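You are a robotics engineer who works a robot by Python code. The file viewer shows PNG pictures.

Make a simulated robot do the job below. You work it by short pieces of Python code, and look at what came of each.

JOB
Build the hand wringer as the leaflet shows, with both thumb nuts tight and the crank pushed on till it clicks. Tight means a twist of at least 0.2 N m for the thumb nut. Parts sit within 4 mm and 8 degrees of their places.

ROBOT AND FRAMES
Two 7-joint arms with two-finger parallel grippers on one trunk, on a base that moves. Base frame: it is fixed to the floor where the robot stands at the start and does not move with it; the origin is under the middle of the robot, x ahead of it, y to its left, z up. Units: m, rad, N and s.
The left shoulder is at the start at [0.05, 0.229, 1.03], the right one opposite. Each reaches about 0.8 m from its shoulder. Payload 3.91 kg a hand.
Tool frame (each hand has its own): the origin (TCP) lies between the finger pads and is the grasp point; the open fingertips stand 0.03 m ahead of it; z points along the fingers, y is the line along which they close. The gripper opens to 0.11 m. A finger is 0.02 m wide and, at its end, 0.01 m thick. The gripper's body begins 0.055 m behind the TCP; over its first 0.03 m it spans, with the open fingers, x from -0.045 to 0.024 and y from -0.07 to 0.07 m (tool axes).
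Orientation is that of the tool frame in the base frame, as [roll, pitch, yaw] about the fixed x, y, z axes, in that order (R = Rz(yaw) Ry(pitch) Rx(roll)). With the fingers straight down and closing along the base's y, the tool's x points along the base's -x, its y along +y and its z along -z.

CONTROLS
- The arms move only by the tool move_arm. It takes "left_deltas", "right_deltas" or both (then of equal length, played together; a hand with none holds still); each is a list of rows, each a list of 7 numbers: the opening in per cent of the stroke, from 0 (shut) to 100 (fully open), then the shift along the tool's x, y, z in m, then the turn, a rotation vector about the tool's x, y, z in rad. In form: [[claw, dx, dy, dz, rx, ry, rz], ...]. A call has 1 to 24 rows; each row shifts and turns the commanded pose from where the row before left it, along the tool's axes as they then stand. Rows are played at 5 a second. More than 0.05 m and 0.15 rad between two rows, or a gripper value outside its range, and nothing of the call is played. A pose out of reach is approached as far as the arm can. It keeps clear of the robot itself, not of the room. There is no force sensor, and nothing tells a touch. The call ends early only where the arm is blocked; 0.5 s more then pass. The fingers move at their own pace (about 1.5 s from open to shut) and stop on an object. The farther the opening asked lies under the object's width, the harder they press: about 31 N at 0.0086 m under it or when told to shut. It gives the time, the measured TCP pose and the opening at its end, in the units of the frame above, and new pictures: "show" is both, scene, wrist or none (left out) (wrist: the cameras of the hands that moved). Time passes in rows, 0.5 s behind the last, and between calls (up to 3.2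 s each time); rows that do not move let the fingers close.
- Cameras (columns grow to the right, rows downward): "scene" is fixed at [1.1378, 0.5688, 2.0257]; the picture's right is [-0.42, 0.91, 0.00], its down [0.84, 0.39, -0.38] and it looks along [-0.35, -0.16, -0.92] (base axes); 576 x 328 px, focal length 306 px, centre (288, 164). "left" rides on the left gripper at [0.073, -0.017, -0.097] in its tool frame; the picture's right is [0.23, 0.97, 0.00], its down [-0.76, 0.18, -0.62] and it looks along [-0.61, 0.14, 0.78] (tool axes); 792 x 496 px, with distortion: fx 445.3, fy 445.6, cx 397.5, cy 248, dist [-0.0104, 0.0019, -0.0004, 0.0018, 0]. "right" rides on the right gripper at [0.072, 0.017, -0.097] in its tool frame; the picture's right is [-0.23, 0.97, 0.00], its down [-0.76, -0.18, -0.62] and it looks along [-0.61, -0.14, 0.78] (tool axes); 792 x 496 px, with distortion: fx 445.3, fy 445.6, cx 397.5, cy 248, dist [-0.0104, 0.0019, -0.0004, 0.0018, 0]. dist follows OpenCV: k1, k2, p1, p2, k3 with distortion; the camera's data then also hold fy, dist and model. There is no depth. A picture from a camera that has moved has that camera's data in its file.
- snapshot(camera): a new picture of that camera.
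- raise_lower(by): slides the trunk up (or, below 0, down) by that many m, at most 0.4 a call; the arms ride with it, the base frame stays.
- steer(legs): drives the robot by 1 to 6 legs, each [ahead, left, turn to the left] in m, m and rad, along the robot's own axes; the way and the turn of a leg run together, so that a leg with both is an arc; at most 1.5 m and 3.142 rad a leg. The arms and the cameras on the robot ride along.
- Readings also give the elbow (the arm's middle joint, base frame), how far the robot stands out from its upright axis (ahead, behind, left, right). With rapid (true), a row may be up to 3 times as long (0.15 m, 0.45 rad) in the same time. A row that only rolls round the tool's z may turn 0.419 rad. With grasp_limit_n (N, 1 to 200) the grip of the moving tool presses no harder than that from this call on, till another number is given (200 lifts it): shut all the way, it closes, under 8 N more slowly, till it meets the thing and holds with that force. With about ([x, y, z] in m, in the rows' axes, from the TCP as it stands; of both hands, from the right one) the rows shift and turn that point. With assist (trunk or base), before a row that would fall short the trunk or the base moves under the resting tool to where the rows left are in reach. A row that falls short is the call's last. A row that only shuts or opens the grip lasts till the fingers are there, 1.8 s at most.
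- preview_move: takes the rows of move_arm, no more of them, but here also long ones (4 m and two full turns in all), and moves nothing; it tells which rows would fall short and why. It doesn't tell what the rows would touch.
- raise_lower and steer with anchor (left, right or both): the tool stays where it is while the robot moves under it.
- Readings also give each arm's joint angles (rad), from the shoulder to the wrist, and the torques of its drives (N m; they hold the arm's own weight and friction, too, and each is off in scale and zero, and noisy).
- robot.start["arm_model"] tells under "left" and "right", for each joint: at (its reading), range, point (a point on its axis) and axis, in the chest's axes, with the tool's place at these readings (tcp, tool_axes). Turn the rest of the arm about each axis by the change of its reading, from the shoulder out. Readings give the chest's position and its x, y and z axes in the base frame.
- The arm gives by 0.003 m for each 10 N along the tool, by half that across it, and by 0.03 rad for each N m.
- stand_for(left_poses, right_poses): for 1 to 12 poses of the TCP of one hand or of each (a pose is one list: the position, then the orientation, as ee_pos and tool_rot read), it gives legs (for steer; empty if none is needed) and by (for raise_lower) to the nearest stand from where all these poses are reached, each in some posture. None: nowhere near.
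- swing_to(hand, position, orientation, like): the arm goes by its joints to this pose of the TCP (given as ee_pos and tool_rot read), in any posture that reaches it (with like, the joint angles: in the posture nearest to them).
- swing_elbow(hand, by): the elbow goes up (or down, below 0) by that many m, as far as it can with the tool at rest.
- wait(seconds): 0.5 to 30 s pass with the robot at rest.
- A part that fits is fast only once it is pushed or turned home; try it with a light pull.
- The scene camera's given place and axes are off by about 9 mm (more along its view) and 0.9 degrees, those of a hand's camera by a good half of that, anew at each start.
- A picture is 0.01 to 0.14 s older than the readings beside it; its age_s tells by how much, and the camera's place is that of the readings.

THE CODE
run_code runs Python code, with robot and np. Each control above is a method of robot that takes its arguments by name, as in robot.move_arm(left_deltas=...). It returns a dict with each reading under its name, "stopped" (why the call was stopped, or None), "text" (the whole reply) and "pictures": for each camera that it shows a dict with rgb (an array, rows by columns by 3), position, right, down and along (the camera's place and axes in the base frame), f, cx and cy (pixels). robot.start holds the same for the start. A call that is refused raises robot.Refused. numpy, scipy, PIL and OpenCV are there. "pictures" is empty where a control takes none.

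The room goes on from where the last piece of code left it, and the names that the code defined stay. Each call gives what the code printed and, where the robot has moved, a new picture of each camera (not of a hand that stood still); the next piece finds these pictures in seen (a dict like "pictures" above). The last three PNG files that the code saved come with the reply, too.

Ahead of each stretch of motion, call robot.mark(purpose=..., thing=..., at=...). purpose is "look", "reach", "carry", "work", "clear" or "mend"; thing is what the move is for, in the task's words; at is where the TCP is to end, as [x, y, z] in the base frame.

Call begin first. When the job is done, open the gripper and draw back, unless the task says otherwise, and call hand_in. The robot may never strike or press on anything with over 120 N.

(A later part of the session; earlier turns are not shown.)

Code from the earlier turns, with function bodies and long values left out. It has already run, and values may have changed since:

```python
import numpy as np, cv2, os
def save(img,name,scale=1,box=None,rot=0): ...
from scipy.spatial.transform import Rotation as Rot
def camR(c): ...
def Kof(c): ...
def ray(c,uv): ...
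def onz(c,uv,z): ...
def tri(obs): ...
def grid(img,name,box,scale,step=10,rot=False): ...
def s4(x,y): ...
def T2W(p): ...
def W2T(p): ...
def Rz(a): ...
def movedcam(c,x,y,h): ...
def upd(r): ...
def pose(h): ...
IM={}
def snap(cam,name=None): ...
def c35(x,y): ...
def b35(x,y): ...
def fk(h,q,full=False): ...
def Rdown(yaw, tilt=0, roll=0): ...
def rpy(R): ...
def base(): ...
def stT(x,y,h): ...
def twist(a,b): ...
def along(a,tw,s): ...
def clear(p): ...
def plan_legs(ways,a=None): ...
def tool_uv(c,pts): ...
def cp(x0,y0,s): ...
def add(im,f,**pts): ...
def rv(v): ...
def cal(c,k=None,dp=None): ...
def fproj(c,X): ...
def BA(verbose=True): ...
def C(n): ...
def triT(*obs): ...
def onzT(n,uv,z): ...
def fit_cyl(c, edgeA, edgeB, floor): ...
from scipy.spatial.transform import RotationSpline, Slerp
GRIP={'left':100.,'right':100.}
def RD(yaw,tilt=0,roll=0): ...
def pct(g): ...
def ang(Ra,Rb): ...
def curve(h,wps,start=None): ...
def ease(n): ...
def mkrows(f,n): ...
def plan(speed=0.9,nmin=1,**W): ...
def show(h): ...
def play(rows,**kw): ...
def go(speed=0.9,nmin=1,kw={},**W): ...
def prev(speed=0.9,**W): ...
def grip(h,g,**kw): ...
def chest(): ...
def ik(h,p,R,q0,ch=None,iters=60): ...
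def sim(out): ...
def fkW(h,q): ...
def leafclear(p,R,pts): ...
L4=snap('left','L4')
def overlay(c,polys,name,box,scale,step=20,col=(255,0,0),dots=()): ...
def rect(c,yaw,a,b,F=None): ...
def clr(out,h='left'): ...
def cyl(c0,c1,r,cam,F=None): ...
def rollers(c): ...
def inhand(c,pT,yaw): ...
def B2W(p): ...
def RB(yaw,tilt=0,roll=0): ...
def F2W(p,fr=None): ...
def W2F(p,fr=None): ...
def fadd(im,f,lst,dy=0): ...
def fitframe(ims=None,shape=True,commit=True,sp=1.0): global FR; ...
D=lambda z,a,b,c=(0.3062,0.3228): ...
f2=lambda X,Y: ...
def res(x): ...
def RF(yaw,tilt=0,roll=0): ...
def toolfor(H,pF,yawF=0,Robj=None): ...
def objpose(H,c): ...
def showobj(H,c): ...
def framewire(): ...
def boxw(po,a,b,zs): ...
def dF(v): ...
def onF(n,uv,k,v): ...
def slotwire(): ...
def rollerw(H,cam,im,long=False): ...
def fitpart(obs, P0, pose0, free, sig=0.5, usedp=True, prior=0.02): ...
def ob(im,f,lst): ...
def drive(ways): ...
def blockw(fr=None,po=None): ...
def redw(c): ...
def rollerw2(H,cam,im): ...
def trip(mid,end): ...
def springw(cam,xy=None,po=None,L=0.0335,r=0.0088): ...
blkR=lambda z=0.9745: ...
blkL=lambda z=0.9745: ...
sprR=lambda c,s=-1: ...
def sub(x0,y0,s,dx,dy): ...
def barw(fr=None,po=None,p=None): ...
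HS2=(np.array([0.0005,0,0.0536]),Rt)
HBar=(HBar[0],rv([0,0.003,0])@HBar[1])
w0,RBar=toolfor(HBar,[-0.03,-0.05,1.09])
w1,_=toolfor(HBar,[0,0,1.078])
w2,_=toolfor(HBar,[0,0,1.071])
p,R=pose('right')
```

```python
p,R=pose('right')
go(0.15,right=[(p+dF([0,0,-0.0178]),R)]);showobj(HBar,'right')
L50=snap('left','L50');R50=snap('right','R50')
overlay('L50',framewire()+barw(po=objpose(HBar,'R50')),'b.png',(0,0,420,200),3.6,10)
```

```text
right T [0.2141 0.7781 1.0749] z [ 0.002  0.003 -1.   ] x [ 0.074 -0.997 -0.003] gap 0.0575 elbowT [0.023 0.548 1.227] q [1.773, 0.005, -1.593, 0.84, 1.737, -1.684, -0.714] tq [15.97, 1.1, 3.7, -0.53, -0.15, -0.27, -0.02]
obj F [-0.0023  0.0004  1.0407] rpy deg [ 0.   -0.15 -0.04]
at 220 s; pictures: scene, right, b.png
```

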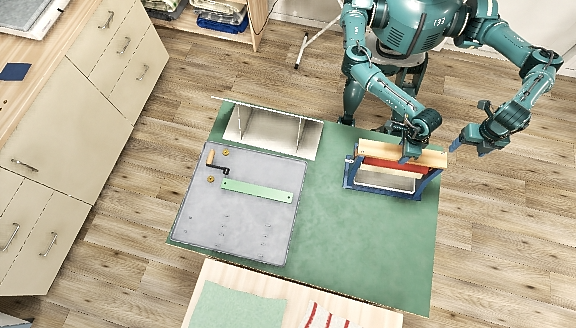

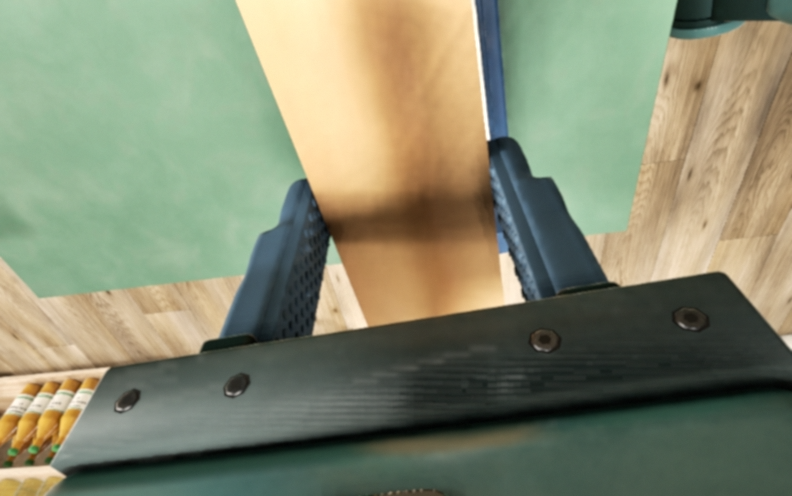

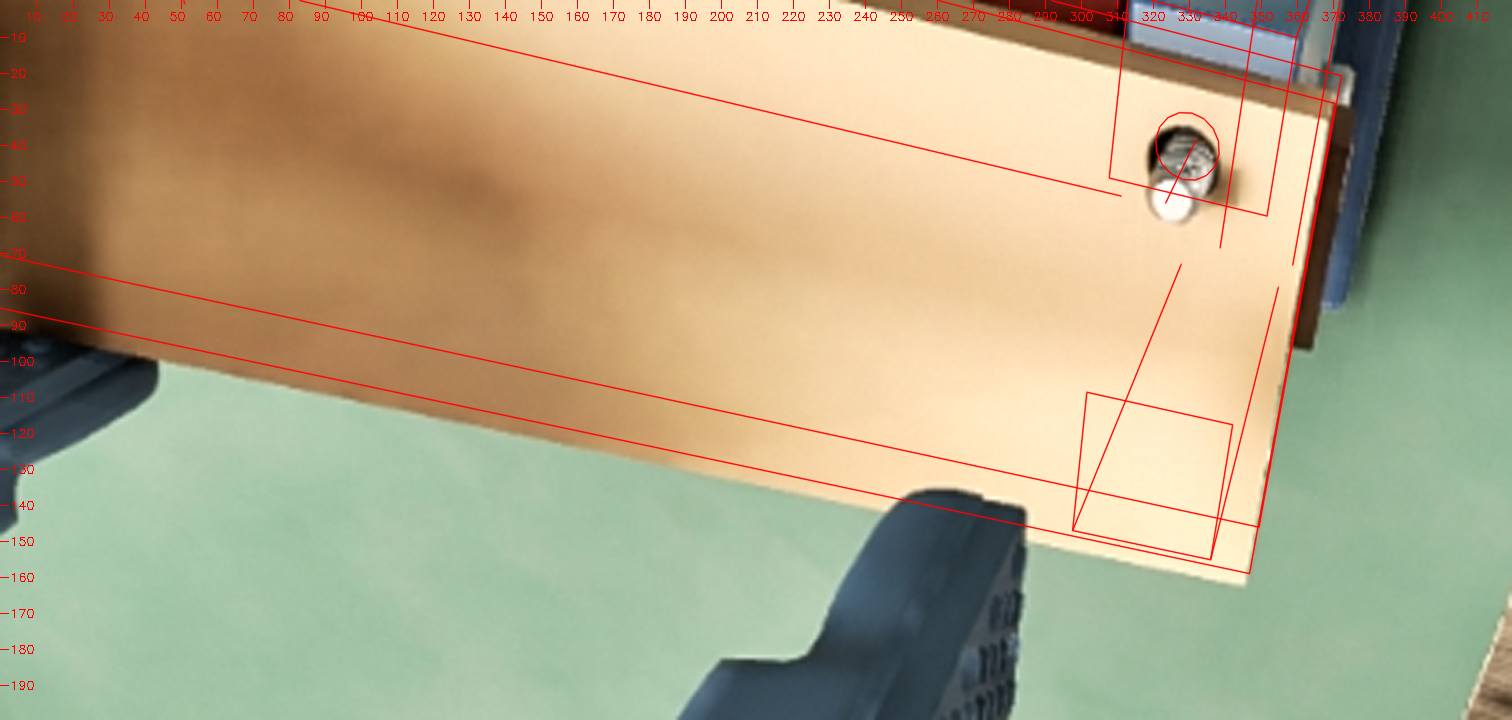

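```python
def simstand(st,h,path,q0=None,z=1.16,verbose=False):
    ch=(np.array([st[0],st[1],z]),Rz(st[2]));q=np.array(q0 if q0 is not None else [2.0,0.7,-1.6,1.6,1.9,-1.8,0.8]);m=[];E=[]
    for (pa,Ra),(pb,Rb_) in zip(path[:-1],path[1:]):
        sl=Slerp([0,1],Rot.from_matrix([Ra,Rb_]))
        for s in np.linspace(0,1,8):
            p=pa+(pb-pa)*s;R=sl(s).as_matrix();q,e,pts=ik(h,p,R,q,ch);m.append(leafclear(p,R,pts));E.append(e)
        if verbose: print('   ',W2T(p).round(3),'el',W2T(pts[3]).round(3),q.round(2),round(e,4))
    return round(min(m),3),round(max(E),4),q.round(2)
def bw(st,p): return Rz(st[2])@np.array(p,float)+[st[0],st[1],0]
N1=np.array([0.2745,0.1088]);N2=np.array([0.4058,0.0885])
for bx,hd in((0.40,75),(0.42,90),(0.46,80),(0.5,90),(0.50,75),(0.56,70),(0.6,80)):
    st=stT(bx,-0.34,np.radians(hd));o=[]
    for h,n,y in(('left',N2,.2),('right',N1,-.1),('left',N1,.2),('right',N2,-.1)):
        o.append(simstand(st,h,[(bw(st,[0.45,y,1.15]),Rdown(st[2])),(T2W([*n,1.0])+[0.01,0,0],RD(100)),(T2W([*n,0.837]),RD(100))]))
    print(bx,hd,[(a,b,c[1]) for a,b,c in o])
grid(L4['rgb'],'a.png',(190,40,420,170),6,10)
```

```text
0.4 75 [(np.float64(0.008), np.float64(0.0), np.float64(0.52)), (np.float64(0.043), np.float64(0.0493), np.float64(-0.33)), (np.float64(-0.04), np.float64(0.0), np.float64(0.94)), (np.float64(0.172), np.float64(0.0), np.float64(-0.12))]
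0.42 90 [(np.float64(0.016), np.float64(0.0), np.float64(0.24)), (np.float64(0.043), np.float64(0.0), np.float64(-0.3)), (np.float64(-0.036), np.float64(0.0), np.float64(0.61)), (np.float64(0.172), np.float64(0.0), np.float64(0.16))]
0.46 80 [(np.float64(0.009), np.float64(0.0), np.float64(0.6)), (np.float64(0.043), np.float64(0.0702), np.float64(-0.4)), (np.float64(-0.035), np.float64(0.0), np.float64(0.99)), (np.float64(0.172), np.float64(0.0), np.float64(-0.2))]
0.5 90 [(np.float64(0.028), np.float64(0.0), np.float64(0.48)), (np.float64(0.043), np.float64(0.068), np.float64(-0.34)), (np.float64(-0.019), np.float64(0.0), np.float64(0.82)), (np.float64(0.172), np.float64(0.0), np.float64(-0.1))]
0.5 75 [(np.float64(0.011), np.float64(0.0), np.float64(0.86)), (np.float64(0.043), np.float64(0.2163), np.float64(-0.39)), (np.float64(-0.026), np.float64(0.0), np.float64(1.24)), (np.float64(0.172), np.float64(0.0031), np.float64(-0.4))]
0.56 70 [(np.float64(0.027), np.float64(0.0), np.float64(1.19)), (np.float64(0.043), np.float64(0.2883), np.float64(-0.36)), (np.float64(-0.006), np.float64(0.0), np.float64(1.54)), (np.float64(0.172), np.float64(0.0993), np.float64(-0.28))]
0.6 80 [(np.float64(0.052), np.float64(0.0), np.float64(1.04)), (np.float64(0.043), np.float64(0.2777), np.float64(-0.34)), (np.float64(0.008), np.float64(0.0), np.float64(1.33)), (np.float64(0.172), np.float64(0.0715), np.float64(-0.4))]
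at 220 s; pictures: a.png
```

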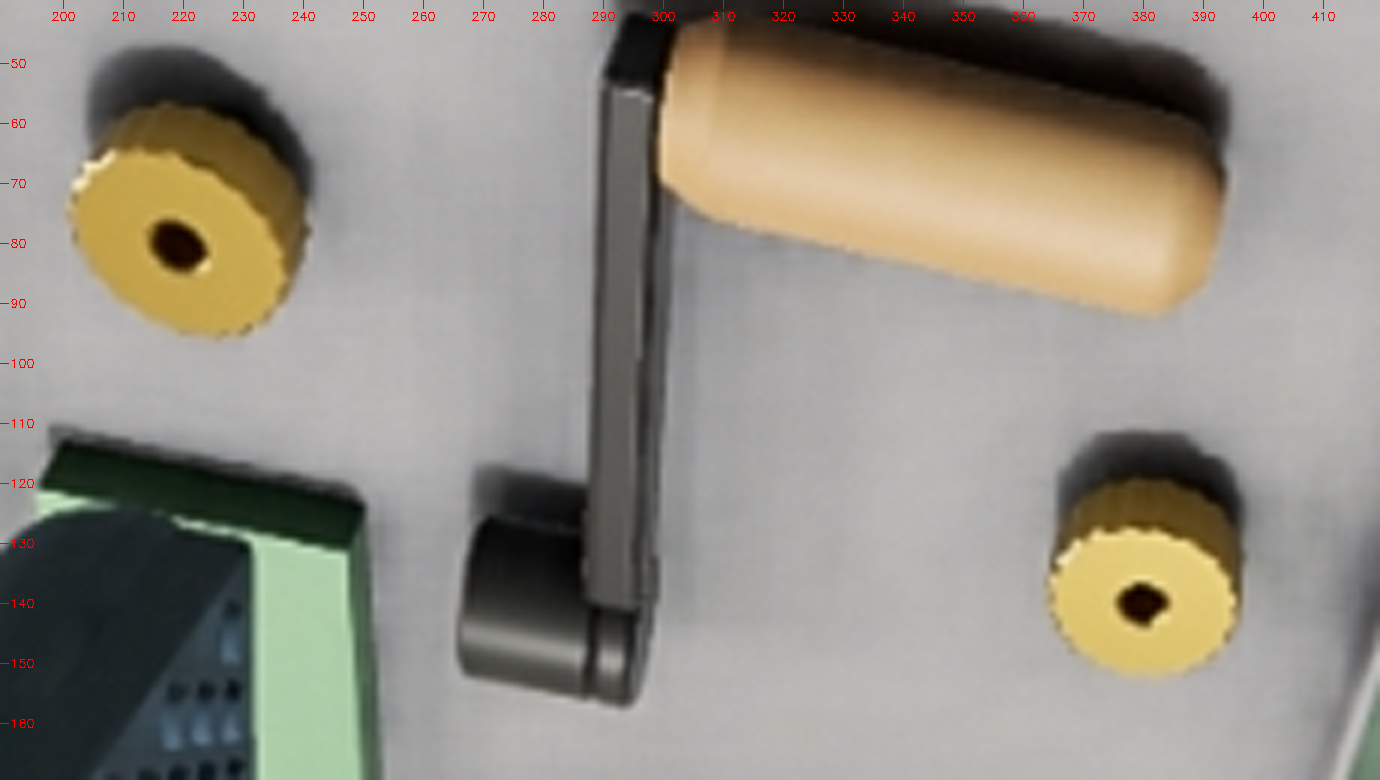

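```python
for z in(1.16,1.25):
  for bx,hd in((0.40,90),(0.45,95),(0.5,100),(0.55,105),(0.58,110)):
    st=stT(bx,-0.34,np.radians(hd));o=[]
    for h,n,y in(('left',N2,.2),('right',N1,-.1),('right',N2,-.1)):
        o.append(simstand(st,h,[(bw(st,[0.45,y,1.15]),Rdown(st[2])),(T2W([*n,1.0])+[0.01,0,0],RD(100)),(T2W([*n,0.837]),RD(100))],z=z))
    print(z,bx,hd,[(float(a),float(b),float(c[1]),float(c[3])) for a,b,c in o])
```

```text
1.16 0.4 90 [(0.014, 0.0, 0.17, 1.54), (0.043, 0.0, -0.23, 1.04), (0.172, 0.0, 0.22, 1.57)]
1.16 0.45 95 [(0.029, 0.0, 0.21, 1.57), (0.043, 0.0, -0.29, 0.9), (0.172, 0.0, 0.18, 1.53)]
1.16 0.5 100 [(0.044, 0.0, 0.25, 1.56), (0.043, 0.0001, -0.36, 0.71), (0.172, 0.0, 0.13, 1.47)]
1.16 0.55 105 [(0.061, 0.0, 0.27, 1.53), (0.043, 0.0079, -0.4, 0.55), (0.172, 0.0, 0.09, 1.39)]
1.16 0.58 110 [(0.079, 0.0, 0.22, 1.45), (0.043, 0.0106, -0.38, 0.5), (0.172, 0.0, 0.11, 1.37)]
1.25 0.4 90 [(0.033, 0.0, 0.12, 1.37), (0.043, 0.0, -0.31, 0.79), (0.172, 0.0, 0.16, 1.4)]
1.25 0.45 95 [(0.039, 0.0, 0.16, 1.39), (0.043, 0.0001, -0.39, 0.61), (0.172, 0.0, 0.12, 1.36)]
1.25 0.5 100 [(0.044, 0.0, 0.19, 1.39), (0.043, 0.0109, -0.4, 0.52), (0.172, 0.0, 0.07, 1.29)]
1.25 0.55 105 [(0.061, 0.0, 0.2, 1.35), (0.043, 0.0268, -0.4, 0.48), (0.172, 0.0, 0.03, 1.2)]
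1.25 0.58 110 [(0.079, 0.0, 0.16, 1.27), (0.043, 0.0296, -0.4, 0.43), (0.172, 0.0, 0.05, 1.18)]
at 220 s; pictures: none, as the robot has not moved
```

```python
import inspect
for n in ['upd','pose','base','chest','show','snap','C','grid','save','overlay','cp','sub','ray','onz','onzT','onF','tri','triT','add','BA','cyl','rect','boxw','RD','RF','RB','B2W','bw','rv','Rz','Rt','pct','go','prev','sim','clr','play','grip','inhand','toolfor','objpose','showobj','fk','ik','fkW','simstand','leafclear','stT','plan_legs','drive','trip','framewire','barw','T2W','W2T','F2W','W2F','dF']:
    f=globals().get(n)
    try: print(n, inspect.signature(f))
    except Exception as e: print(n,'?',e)
show('right'); show('left')
print(list(IM.keys()))
print(GRIP)
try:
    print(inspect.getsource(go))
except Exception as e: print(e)
```

```text
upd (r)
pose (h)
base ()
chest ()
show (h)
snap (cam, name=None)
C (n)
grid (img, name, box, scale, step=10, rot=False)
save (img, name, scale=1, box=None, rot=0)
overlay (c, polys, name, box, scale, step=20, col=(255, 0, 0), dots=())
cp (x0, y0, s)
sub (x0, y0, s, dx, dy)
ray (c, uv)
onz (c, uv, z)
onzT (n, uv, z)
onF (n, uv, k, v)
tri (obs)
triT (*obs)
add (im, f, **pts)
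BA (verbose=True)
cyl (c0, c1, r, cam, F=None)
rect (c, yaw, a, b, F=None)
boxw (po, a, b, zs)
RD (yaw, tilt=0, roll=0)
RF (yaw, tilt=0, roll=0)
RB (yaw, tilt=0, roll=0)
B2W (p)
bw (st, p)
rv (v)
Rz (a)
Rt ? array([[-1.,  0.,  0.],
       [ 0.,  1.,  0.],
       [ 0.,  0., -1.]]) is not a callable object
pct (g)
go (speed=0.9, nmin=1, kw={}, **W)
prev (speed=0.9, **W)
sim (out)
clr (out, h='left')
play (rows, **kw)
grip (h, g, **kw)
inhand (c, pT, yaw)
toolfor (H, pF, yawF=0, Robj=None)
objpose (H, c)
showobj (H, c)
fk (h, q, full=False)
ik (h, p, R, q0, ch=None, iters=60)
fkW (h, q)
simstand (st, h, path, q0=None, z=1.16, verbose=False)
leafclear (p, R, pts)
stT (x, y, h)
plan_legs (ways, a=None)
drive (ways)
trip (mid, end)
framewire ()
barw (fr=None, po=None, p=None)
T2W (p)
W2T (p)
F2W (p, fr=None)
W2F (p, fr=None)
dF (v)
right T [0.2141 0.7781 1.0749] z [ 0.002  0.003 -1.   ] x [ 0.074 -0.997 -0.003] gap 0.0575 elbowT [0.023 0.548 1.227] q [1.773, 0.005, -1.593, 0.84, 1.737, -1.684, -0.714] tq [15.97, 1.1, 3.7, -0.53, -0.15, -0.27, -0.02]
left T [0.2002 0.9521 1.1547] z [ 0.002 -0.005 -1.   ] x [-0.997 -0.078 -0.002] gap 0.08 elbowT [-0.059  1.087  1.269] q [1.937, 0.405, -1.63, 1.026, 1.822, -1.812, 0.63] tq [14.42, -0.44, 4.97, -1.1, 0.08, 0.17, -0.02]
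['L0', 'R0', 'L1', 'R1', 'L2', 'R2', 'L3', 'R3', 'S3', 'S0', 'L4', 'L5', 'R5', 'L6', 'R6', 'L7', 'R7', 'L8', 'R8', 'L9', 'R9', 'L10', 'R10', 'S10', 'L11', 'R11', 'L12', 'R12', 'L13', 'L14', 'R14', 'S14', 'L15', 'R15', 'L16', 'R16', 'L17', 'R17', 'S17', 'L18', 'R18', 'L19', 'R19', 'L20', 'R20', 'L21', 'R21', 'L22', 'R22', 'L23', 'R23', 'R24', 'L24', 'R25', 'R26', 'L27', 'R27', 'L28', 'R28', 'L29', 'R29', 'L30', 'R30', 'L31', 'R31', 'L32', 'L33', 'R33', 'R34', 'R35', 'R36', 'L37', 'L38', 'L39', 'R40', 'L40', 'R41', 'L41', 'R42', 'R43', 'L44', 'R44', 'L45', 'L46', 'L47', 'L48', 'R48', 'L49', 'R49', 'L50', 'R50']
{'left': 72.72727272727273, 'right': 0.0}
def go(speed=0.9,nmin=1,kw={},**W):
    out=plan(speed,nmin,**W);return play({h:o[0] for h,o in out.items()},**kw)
at 220 s; pictures: none, as the robot has not moved
```

```python
st=stT(0.485,-0.34,np.radians(99))
def toB(st,pW): return Rz(-st[2])@(np.array(pW)-[st[0],st[1],0])
print('N1',toB(st,T2W([*N1[:2],0.84])),'N2',toB(st,T2W([*N2[:2],0.84])))
for h in('left','right'):
    print(h,toB(base(),pose(h)[0]))
print(chest())
snap('scene','S51');save(IM['S51']['rgb'],'s.png',2)
save(IM['L4']['rgb'],'a.png',1.5)
save(IM['R3']['rgb'],'b.png',1.5)
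```

```text
N1 [0.4762 0.1377 0.84  ] N2 [0.4356 0.0112 0.84  ]
left [0.5659 0.1706 1.1547]
right [ 0.564  -0.004   1.0749]
(array([0.0314, 0.5904, 1.1643]), array([[ 0.9677, -0.2519,  0.    ],
       [ 0.2519,  0.9677, -0.0001],
       [ 0.    ,  0.0001,  1.    ]]))
at 220 s; pictures: s.png, a.png, b.png
```

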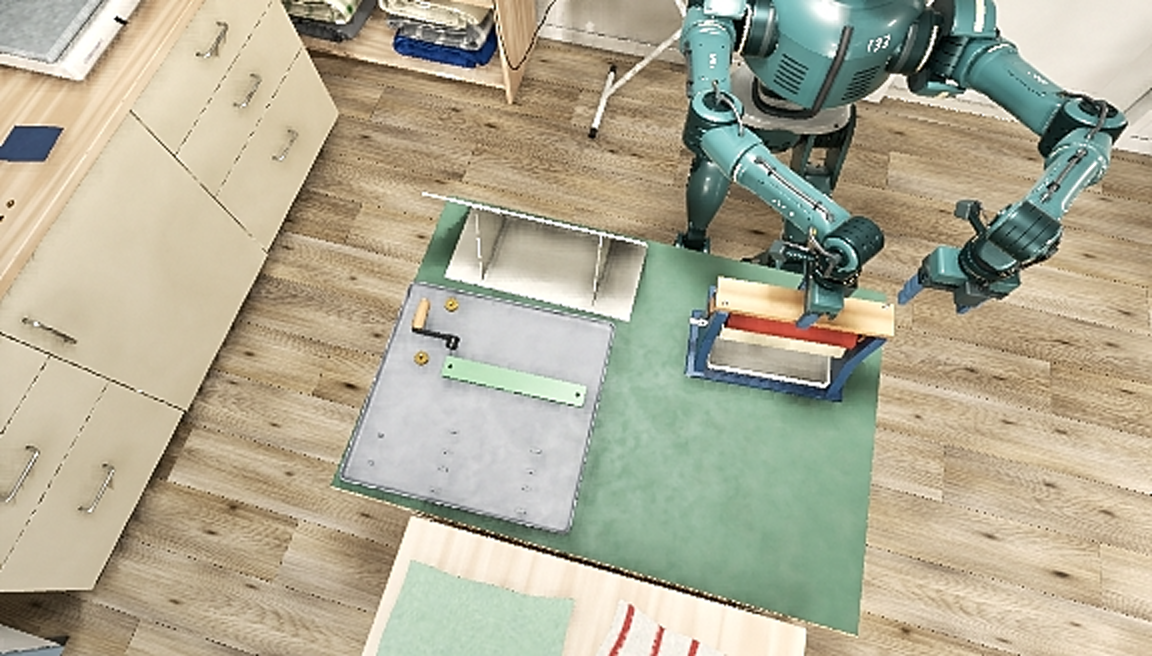

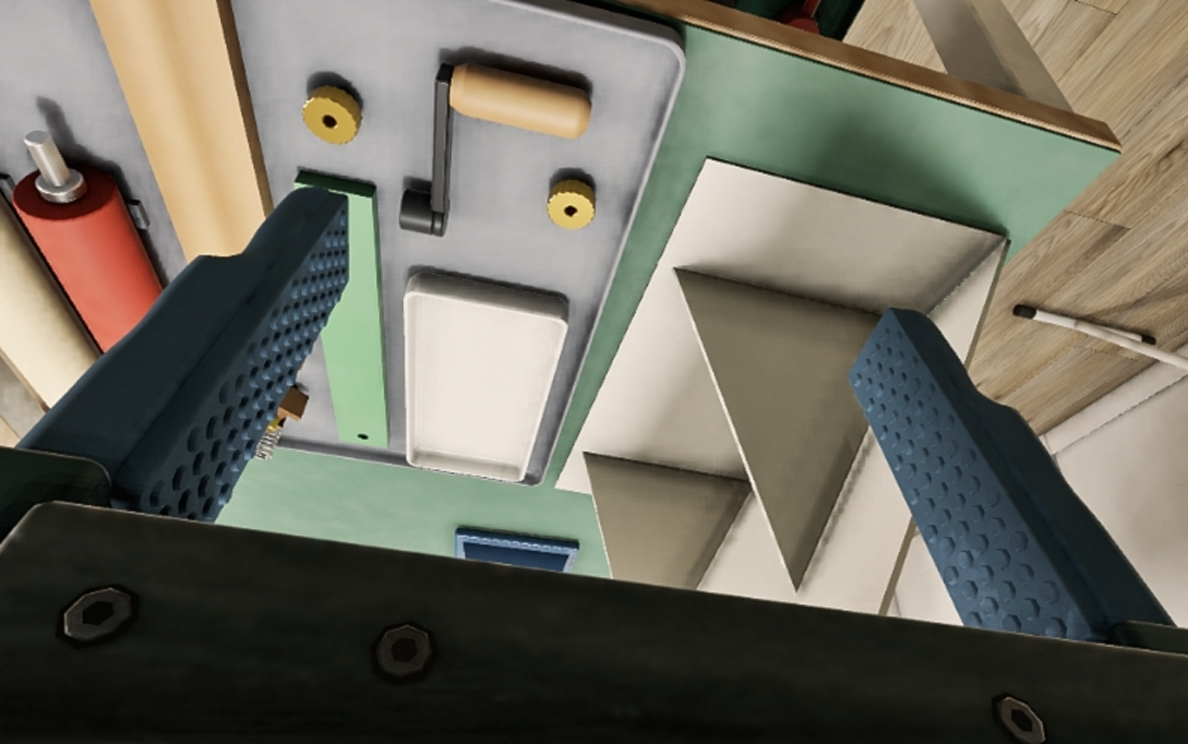

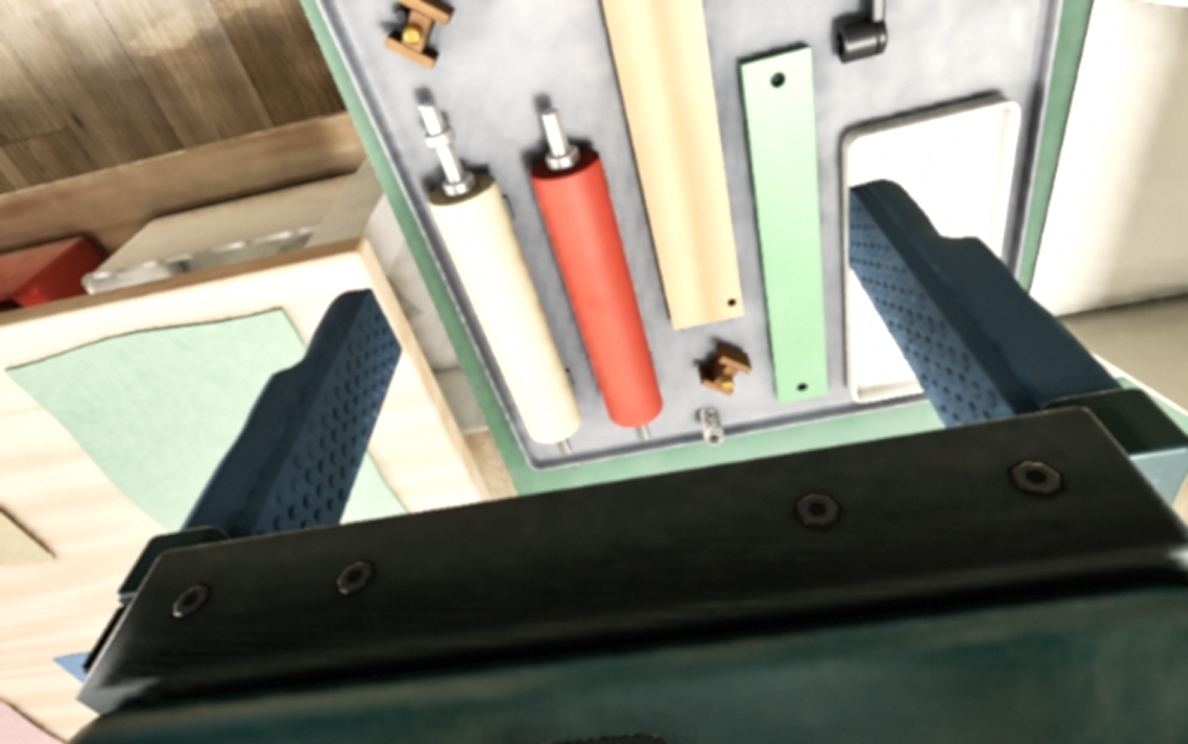

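```python
robot.mark(purpose='clear',thing='top bar',at=list(B2W([0.42,-0.12,1.17])))
grip('right',pct(0.075))
p,R=pose('right')
W=dict(right=[(p+[0,0,0.05],R,pct(0.075)),(B2W([0.52,-0.04,1.16]),RB(55),pct(0.07)),(B2W([0.42,-0.12,1.17]),RB(0),pct(0.055))],
       left=[(B2W([0.42,0.12,1.17]),RB(0),pct(0.055))])
out=prev(**W);sim(out)
```

```text
right T [0.2159 0.7772 1.0752] z [ 0.002  0.004 -1.   ] x [ 0.074 -0.997 -0.004] gap 0.0753 elbowT [0.023 0.548 1.227] q [1.77, 0.007, -1.593, 0.841, 1.737, -1.682, -0.714] tq [16.21, 1.49, 3.74, -0.04, -0.04, -0.01, 0.07]
13 rows: every row is in reach
right 0 tcp [0.216 0.777 1.075] wr [0.215 0.776 1.265] el [0.021 0.551 1.226] q [ 1.77  0.01 -1.59  0.83  1.74 -1.69 -0.72] 0.0
right 3 tcp [0.207 0.769 1.145] wr [0.207 0.769 1.335] el [0.011 0.553 1.261] q [ 1.89 -0.   -1.56  0.78  1.79 -1.8  -0.53] 0.0
right 6 tcp [0.169 0.734 1.161] wr [0.169 0.734 1.351] el [0.01  0.49  1.275] q [ 1.94  0.2  -1.54  1.13  1.86 -1.81  0.07] 0.0
right 9 tcp [0.129 0.696 1.167] wr [0.129 0.696 1.357] el [-0.002  0.436  1.283] q [ 1.98  0.37 -1.55  1.41  1.93 -1.8   0.62] 0.0
right 12 tcp [0.088 0.656 1.17 ] wr [0.088 0.656 1.36 ] el [-0.023  0.385  1.29 ] q [ 2.04  0.54 -1.57  1.65  2.   -1.78  1.1 ] 0.0
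right 13 tcp [0.081 0.65  1.17 ] wr [0.081 0.65  1.36 ] el [-0.027  0.378  1.291] q [ 2.05  0.57 -1.57  1.69  2.01 -1.78  1.16] 0.0001
left 0 tcp [0.2   0.952 1.155] wr [0.2   0.953 1.345] el [-0.057  1.089  1.267] q [ 1.93  0.4  -1.63  1.02  1.82 -1.81  0.63] 0.0
left 3 tcp [0.17  0.939 1.158] wr [0.17  0.939 1.348] el [-0.068  1.106  1.271] q [ 1.96  0.47 -1.61  1.21  1.85 -1.81  0.76] 0.0
left 6 tcp [0.134 0.922 1.162] wr [0.134 0.923 1.352] el [-0.079  1.121  1.275] q [ 1.98  0.52 -1.59  1.39  1.9  -1.81  0.9 ] 0.0
left 9 tcp [0.098 0.906 1.166] wr [0.097 0.906 1.356] el [-0.088  1.13   1.28 ] q [ 2.01  0.56 -1.57  1.55  1.94 -1.8   1.03] 0.0
left 12 tcp [0.064 0.891 1.169] wr [0.064 0.891 1.359] el [-0.094  1.135  1.285] q [ 2.03  0.58 -1.55  1.67  1.99 -1.79  1.15] 0.0
left 13 tcp [0.059 0.889 1.17 ] wr [0.06  0.888 1.36 ] el [-0.095  1.136  1.286] q [ 2.04  0.58 -1.55  1.69  2.   -1.79  1.17] 0.0001
at 221 s; pictures: scene, right
```

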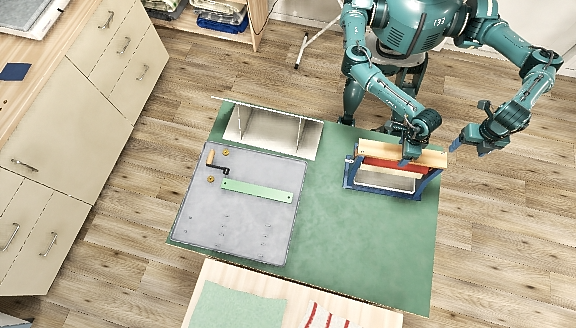

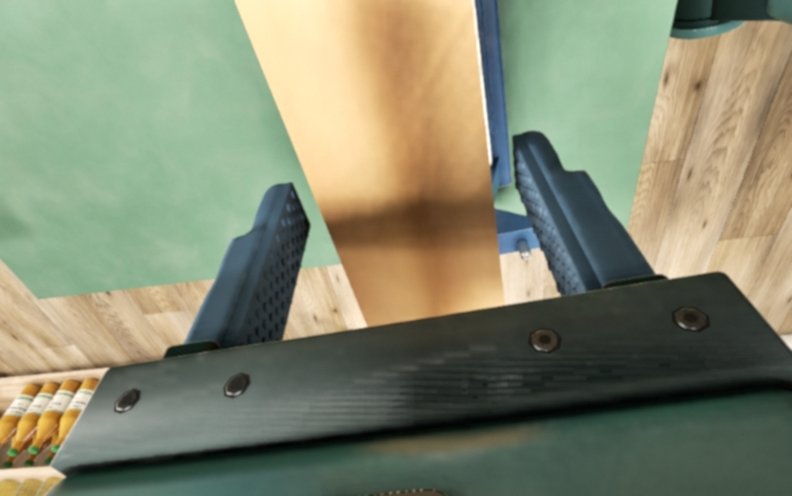

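```python
go(**W)
snap('left','L52');snap('right','R52')
mid=stT(-0.33,-0.31,np.radians(30));end=stT(0.485,-0.345,np.radians(99))
plan_legs([mid,end])
overlay('L52',framewire()+barw(),'a.png',(0,0,792,496),1.5,step=50)
overlay('R52',framewire()+barw(),'b.png',(0,0,792,496),1.5,step=50)
```

```text
right T [0.0807 0.6498 1.1688] z [-0.002 -0.001 -1.   ] x [-0.996 -0.092  0.002] gap 0.0551 elbowT [-0.026  0.377  1.296] q [2.091, 0.564, -1.616, 1.686, 2.04, -1.749, 1.15] tq [11.76, -0.69, 4.96, -2.39, -0.03, -0.02, 0.08]
left T [0.0574 0.8876 1.173 ] z [-0.001  0.004 -1.   ] x [-0.996 -0.089  0.001] gap 0.055 elbowT [-0.092  1.133  1.286] q [2.049, 0.579, -1.546, 1.693, 2.011, -1.803, 1.169] tq [11.31, -0.81, 5.56, -2.12, 0.07, 0.14, -0.04]
leg [-0.3   -1.005  0.433] clear table/cab [0.348 0.55 ]
leg [ 0.339 -0.798  1.204] clear table/cab [0.345 0.405]
at 224 s; pictures: scene, right, left, a.png, b.png
```

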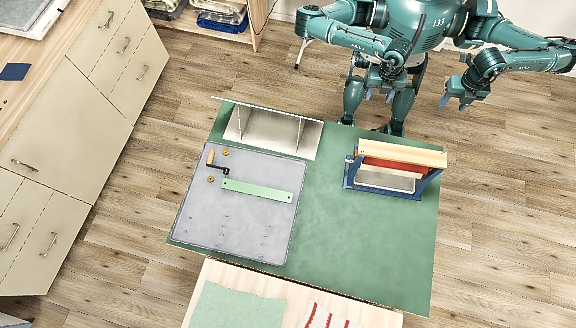

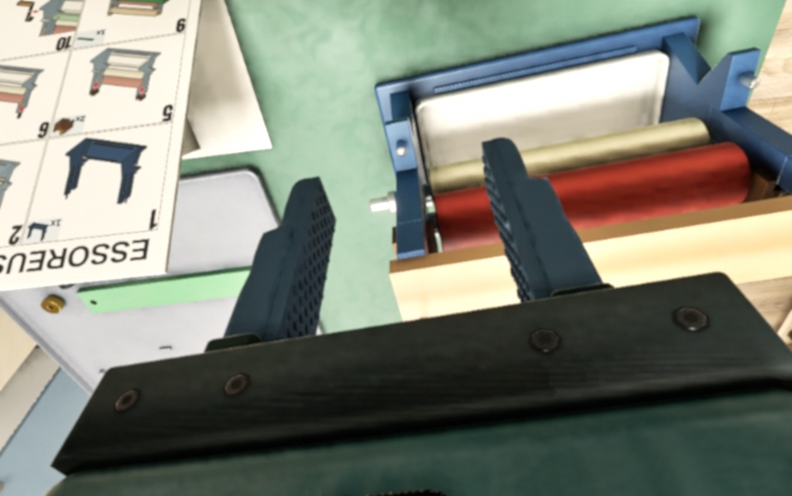

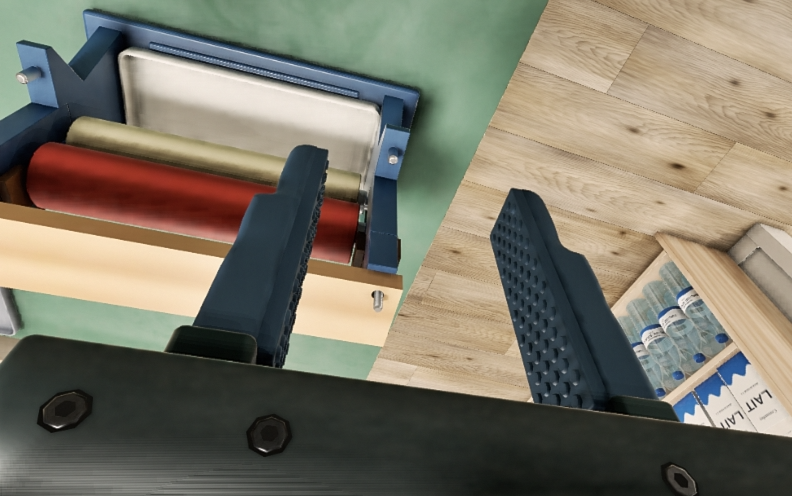

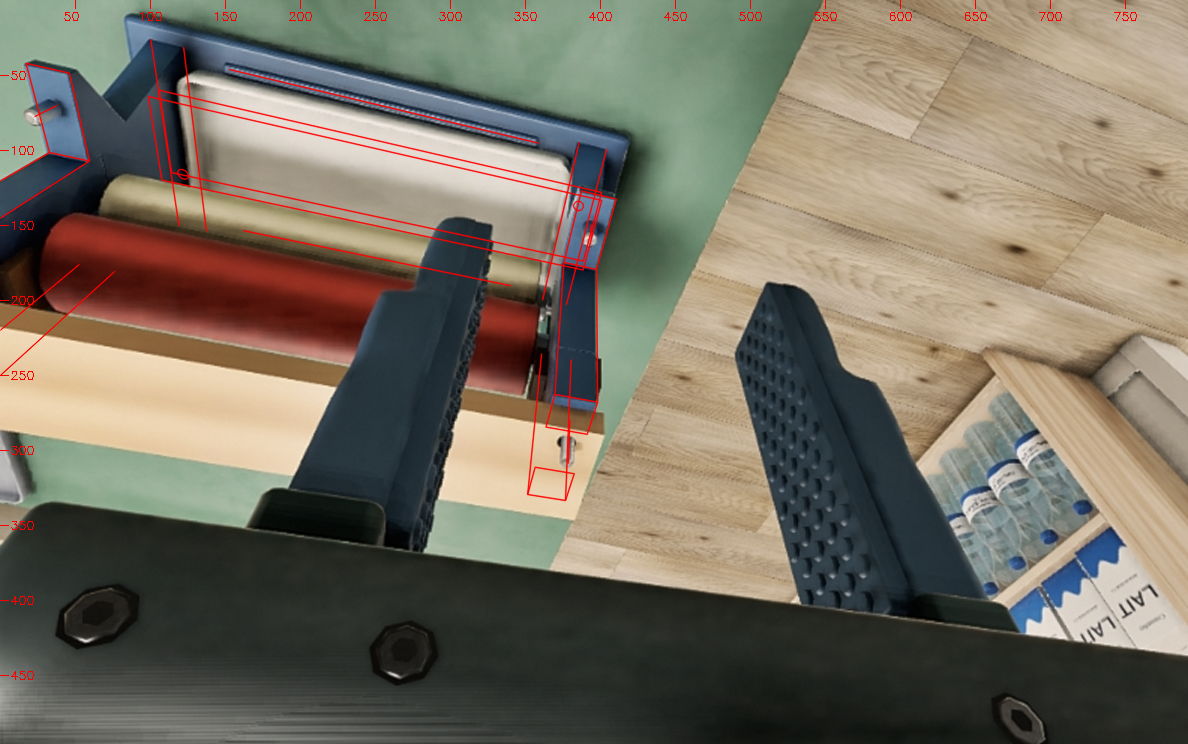

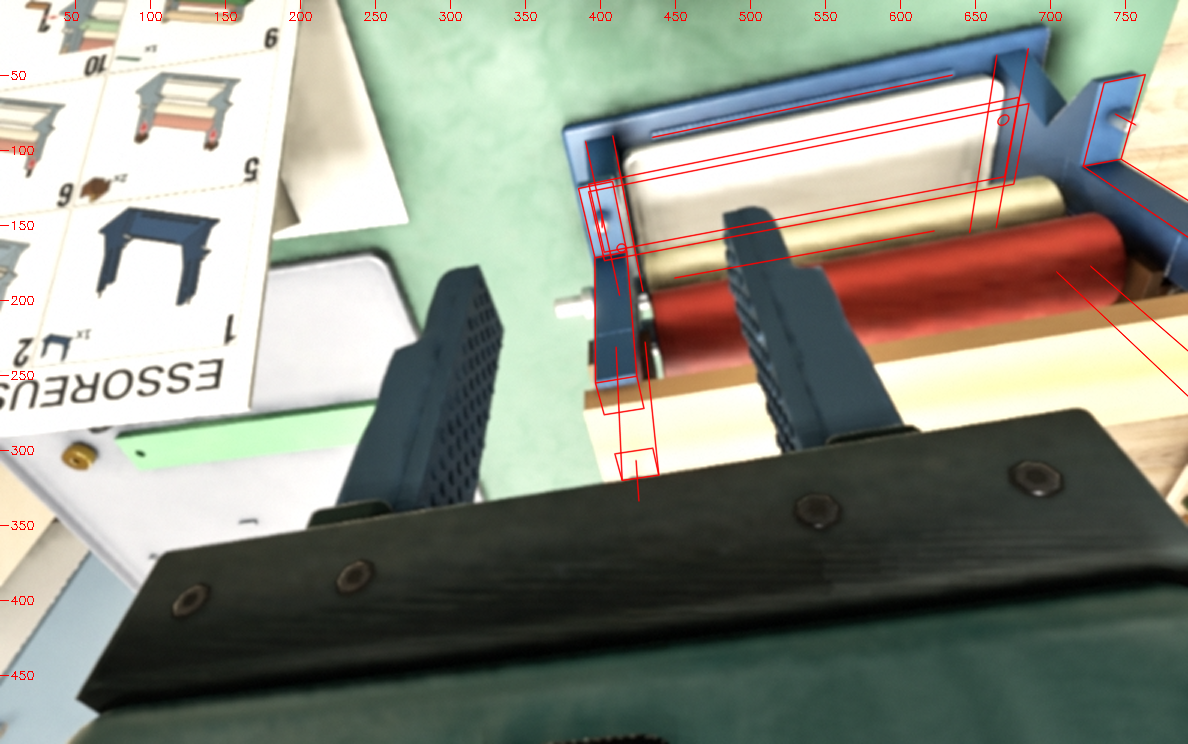

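```python
robot.mark(purpose='reach',thing='thumb nuts',at=list(T2W([*N2[:2],0.838])))
trip(mid,end)
snap('left','L53');snap('right','R53');show('left');show('right')
print(chest()[0])
```

```text
leg [-0.3   -1.005  0.433] clear table/cab [0.348 0.55 ]
at [-0.3298 -0.3056] 30.1 clock 233.4
leg [ 0.334 -0.8    1.202] clear table/cab [0.345 0.408]
at [ 0.4812 -0.3482] 98.3 clock 240.8
left T [0.2992 0.0491 1.1719] z [-0.005 -0.002 -1.   ] x [ 0.142 -0.99   0.001] gap 0.055 elbowT [ 0.06  -0.116  1.288] q [2.049, 0.579, -1.546, 1.691, 2.011, -1.803, 1.168] tq [11.26, -0.36, 5.58, -2.03, 0.08, 0.17, 0.0]
right T [0.5349 0.0839 1.1698] z [ 0.002 -0.001 -1.   ] x [ 0.146 -0.989  0.001] gap 0.0551 elbowT [ 0.811 -0.01   1.298] q [2.091, 0.564, -1.616, 1.684, 2.04, -1.749, 1.15] tq [11.91, -0.47, 4.75, -1.79, 0.01, 0.0, 0.01]
[ 1.0274 -0.3366  1.1631]
at 241 s; pictures: scene, right, left
```

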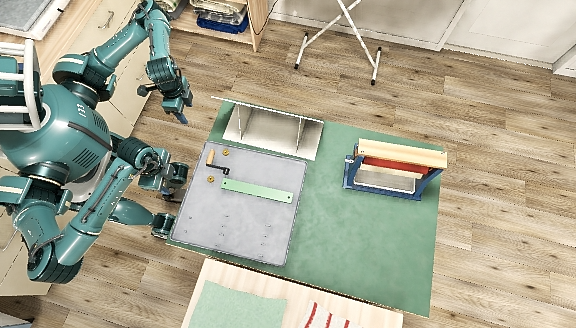

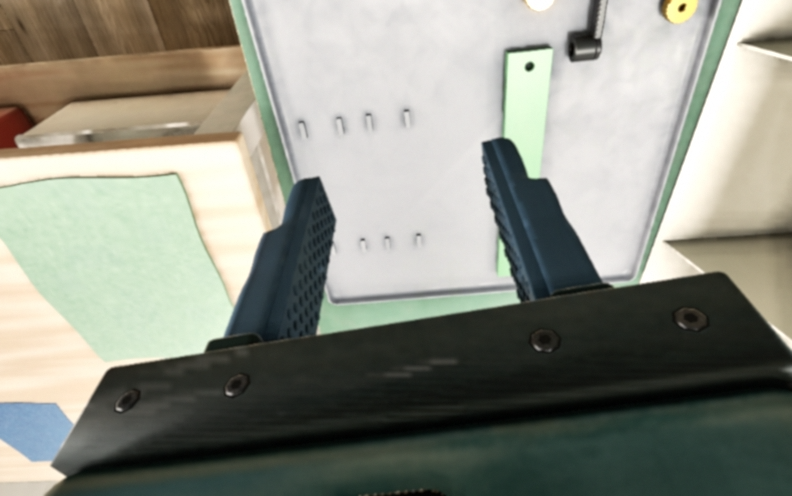

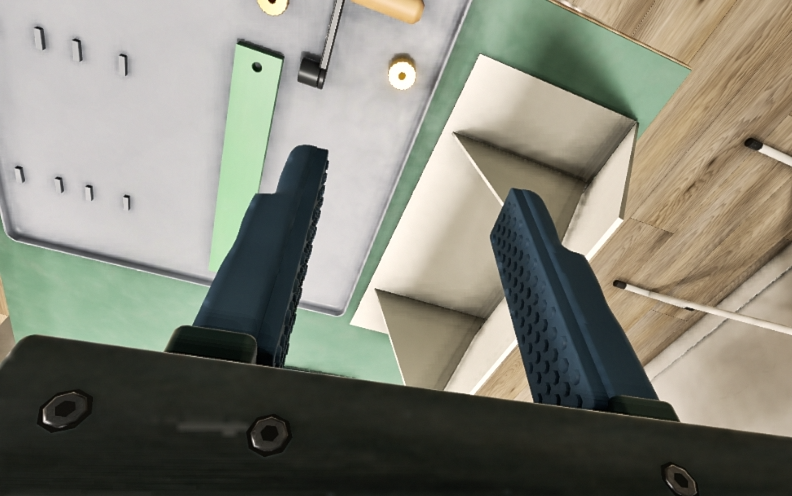

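```python
W=dict(left=[(T2W([0.375,0.07,1.03]),RD(100),pct(0.055)),(T2W([*N2[:2],0.885]),RD(100),pct(0.055))])
out=prev(**W);sim(out);print(clr(out,'left'))
ring=lambda c,r,z:T2W(np.stack([c[0]+r*np.cos(np.linspace(0,6.2832,33)),c[1]+r*np.sin(np.linspace(0,6.2832,33)),np.full(33,z)],1))
overlay('L53',[ring(N1,.015,.8187),ring(N2,.015,.8187),ring(N1,.003,.8187),ring(N2,.003,.8187)],'a.png',(220,0,460,120),5)
```

```text
8 rows: every row is in reach
left 0 tcp [0.299 0.049 1.172] wr [0.3   0.05  1.362] el [ 0.061 -0.116  1.287] q [ 2.05  0.58 -1.55  1.69  2.01 -1.8   1.17] 0.0
left 3 tcp [0.36  0.064 1.071] wr [0.36  0.064 1.261] el [ 0.094 -0.076  1.252] q [ 1.89  0.44 -1.65  1.74  1.86 -1.58  1.31] 0.0
left 6 tcp [0.398 0.082 0.939] wr [0.398 0.082 1.129] el [ 0.132 -0.044  1.189] q [ 1.67  0.29 -1.8   1.65  1.65 -1.36  1.37] 0.0
left 8 tcp [0.406 0.088 0.885] wr [0.406 0.089 1.075] el [ 0.147 -0.038  1.159] q [ 1.58  0.24 -1.86  1.57  1.58 -1.29  1.36] 0.0
[0.109 0.104 0.109 0.128 0.135 0.109 0.086 0.071 0.064]
Traceback (most recent call last):
  File "code87", line 4, in <module>
    overlay('L53',[ring(N1,.015,.8187),ring(N2,.015,.8187),ring(N1,.003,.8187),ring(N2,.003,.8187)],'a.png',(220,0,460,120),5)
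                   ~~~~^^^^^^^^^^^^^^^
  File "code87", line 3, in <lambda>
    ring=lambda c,r,z:T2W(np.stack([c[0]+r*np.cos(np.linspace(0,6.2832,33)),c[1]+r*np.sin(np.linspace(0,6.2832,33)),np.full(33,z)],1))
                      ~~~^^^^^^^^^^^^^^^^^^^^^^^^^^^^^^^^^^^^^^^^^^^^^^^^^^^^^^^^^^^^^^^^^^^^^^^^^^^^^^^^^^^^^^^^^^^^^^^^^^^^^^^^^^^^^
  File "code4", line 4, in T2W
    def T2W(p): return TO+RT@np.array(p,float)
                          ~~^~~~~~~~~~~~~~~~~~
ValueError: matmul: Input operand 1 has a mismatch in its core dimension 0, with gufunc signature (n?,k),(k,m?)->(n?,m?) (size 33 is different from 3)
at 241 s; pictures: scene
```

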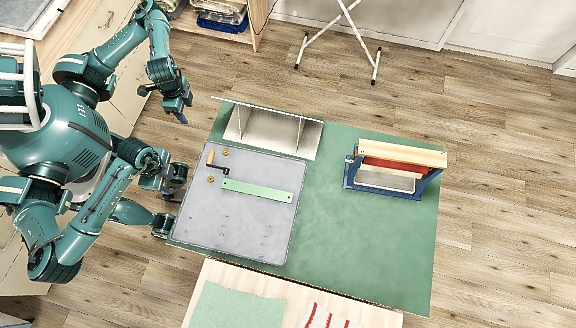

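```python
def ringT(c,r,z,F=None):
    F=F or T2W
    return np.array([F([c[0]+r*np.cos(t),c[1]+r*np.sin(t),z]) for t in np.linspace(0,2*np.pi,41)])
go(**W)
snap('left','L54')
overlay('L54',[ringT(N2,.015,.8187),ringT(N2,.003,.8187),ringT(N2,.015,.809)],'a.png',(290,40,510,220),5)
```

```text
left T [0.4057 0.0882 0.8858] z [-0.002 -0.004 -1.   ] x [ 0.17  -0.985  0.004] gap 0.055 elbowT [ 0.143 -0.036  1.16 ] q [1.585, 0.25, -1.855, 1.581, 1.587, -1.29, 1.353] tq [12.76, 0.37, 5.88, -0.23, -0.01, 0.26, -0.09]
at 243 s; pictures: scene, left, a.png
```

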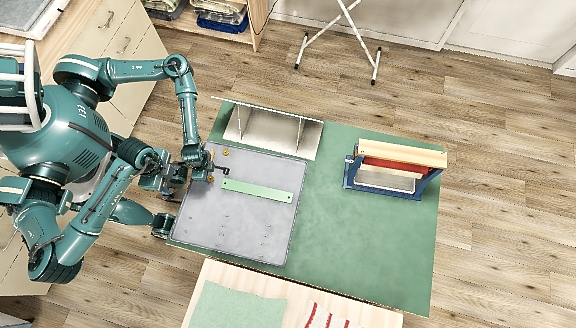

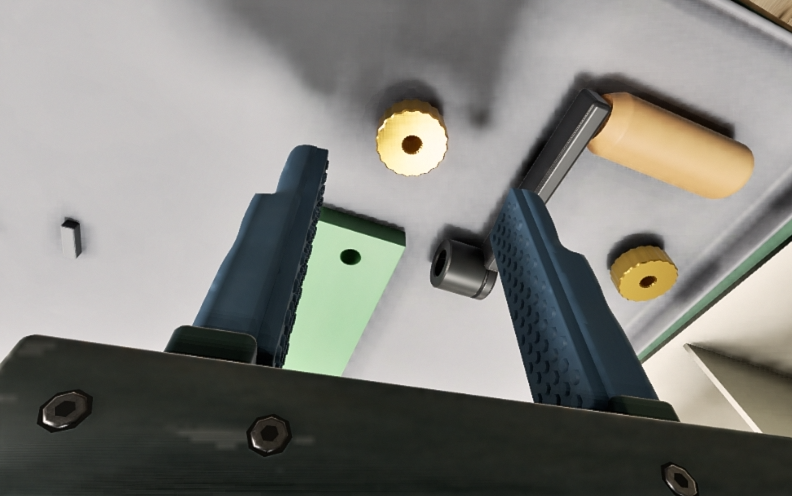

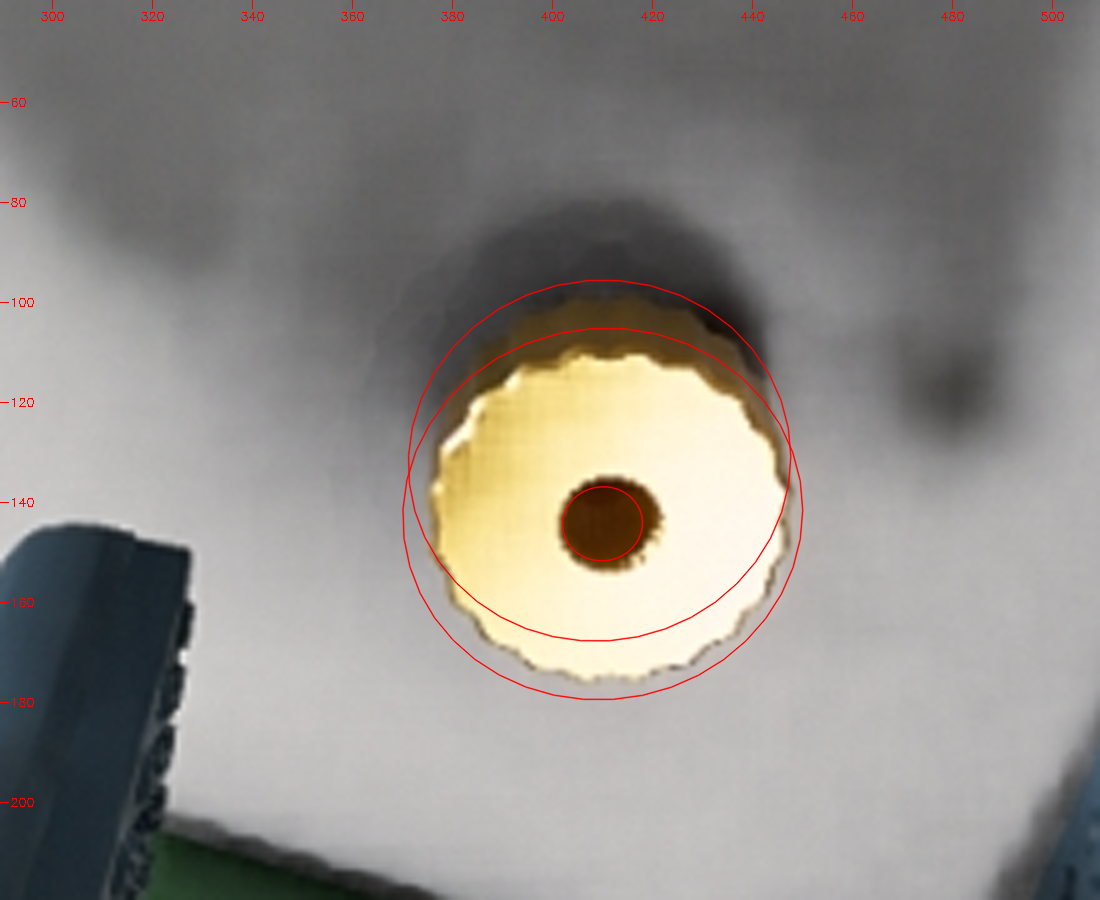

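```python
f=cp(290,40,5);uv=f(611,524);print(uv)
grid(IM['L4']['rgb'],'a.png',(190,30,410,170),5,step=20)
grid(IM['L54']['rgb'],'b.png',(410,60,780,320),3,step=20)
grid(IM['L54']['rgb'],'c.png',(415,220,515,310),10,step=10)
```

```text
(411.8, 144.4)
at 243 s; pictures: a.png, b.png, c.png
```

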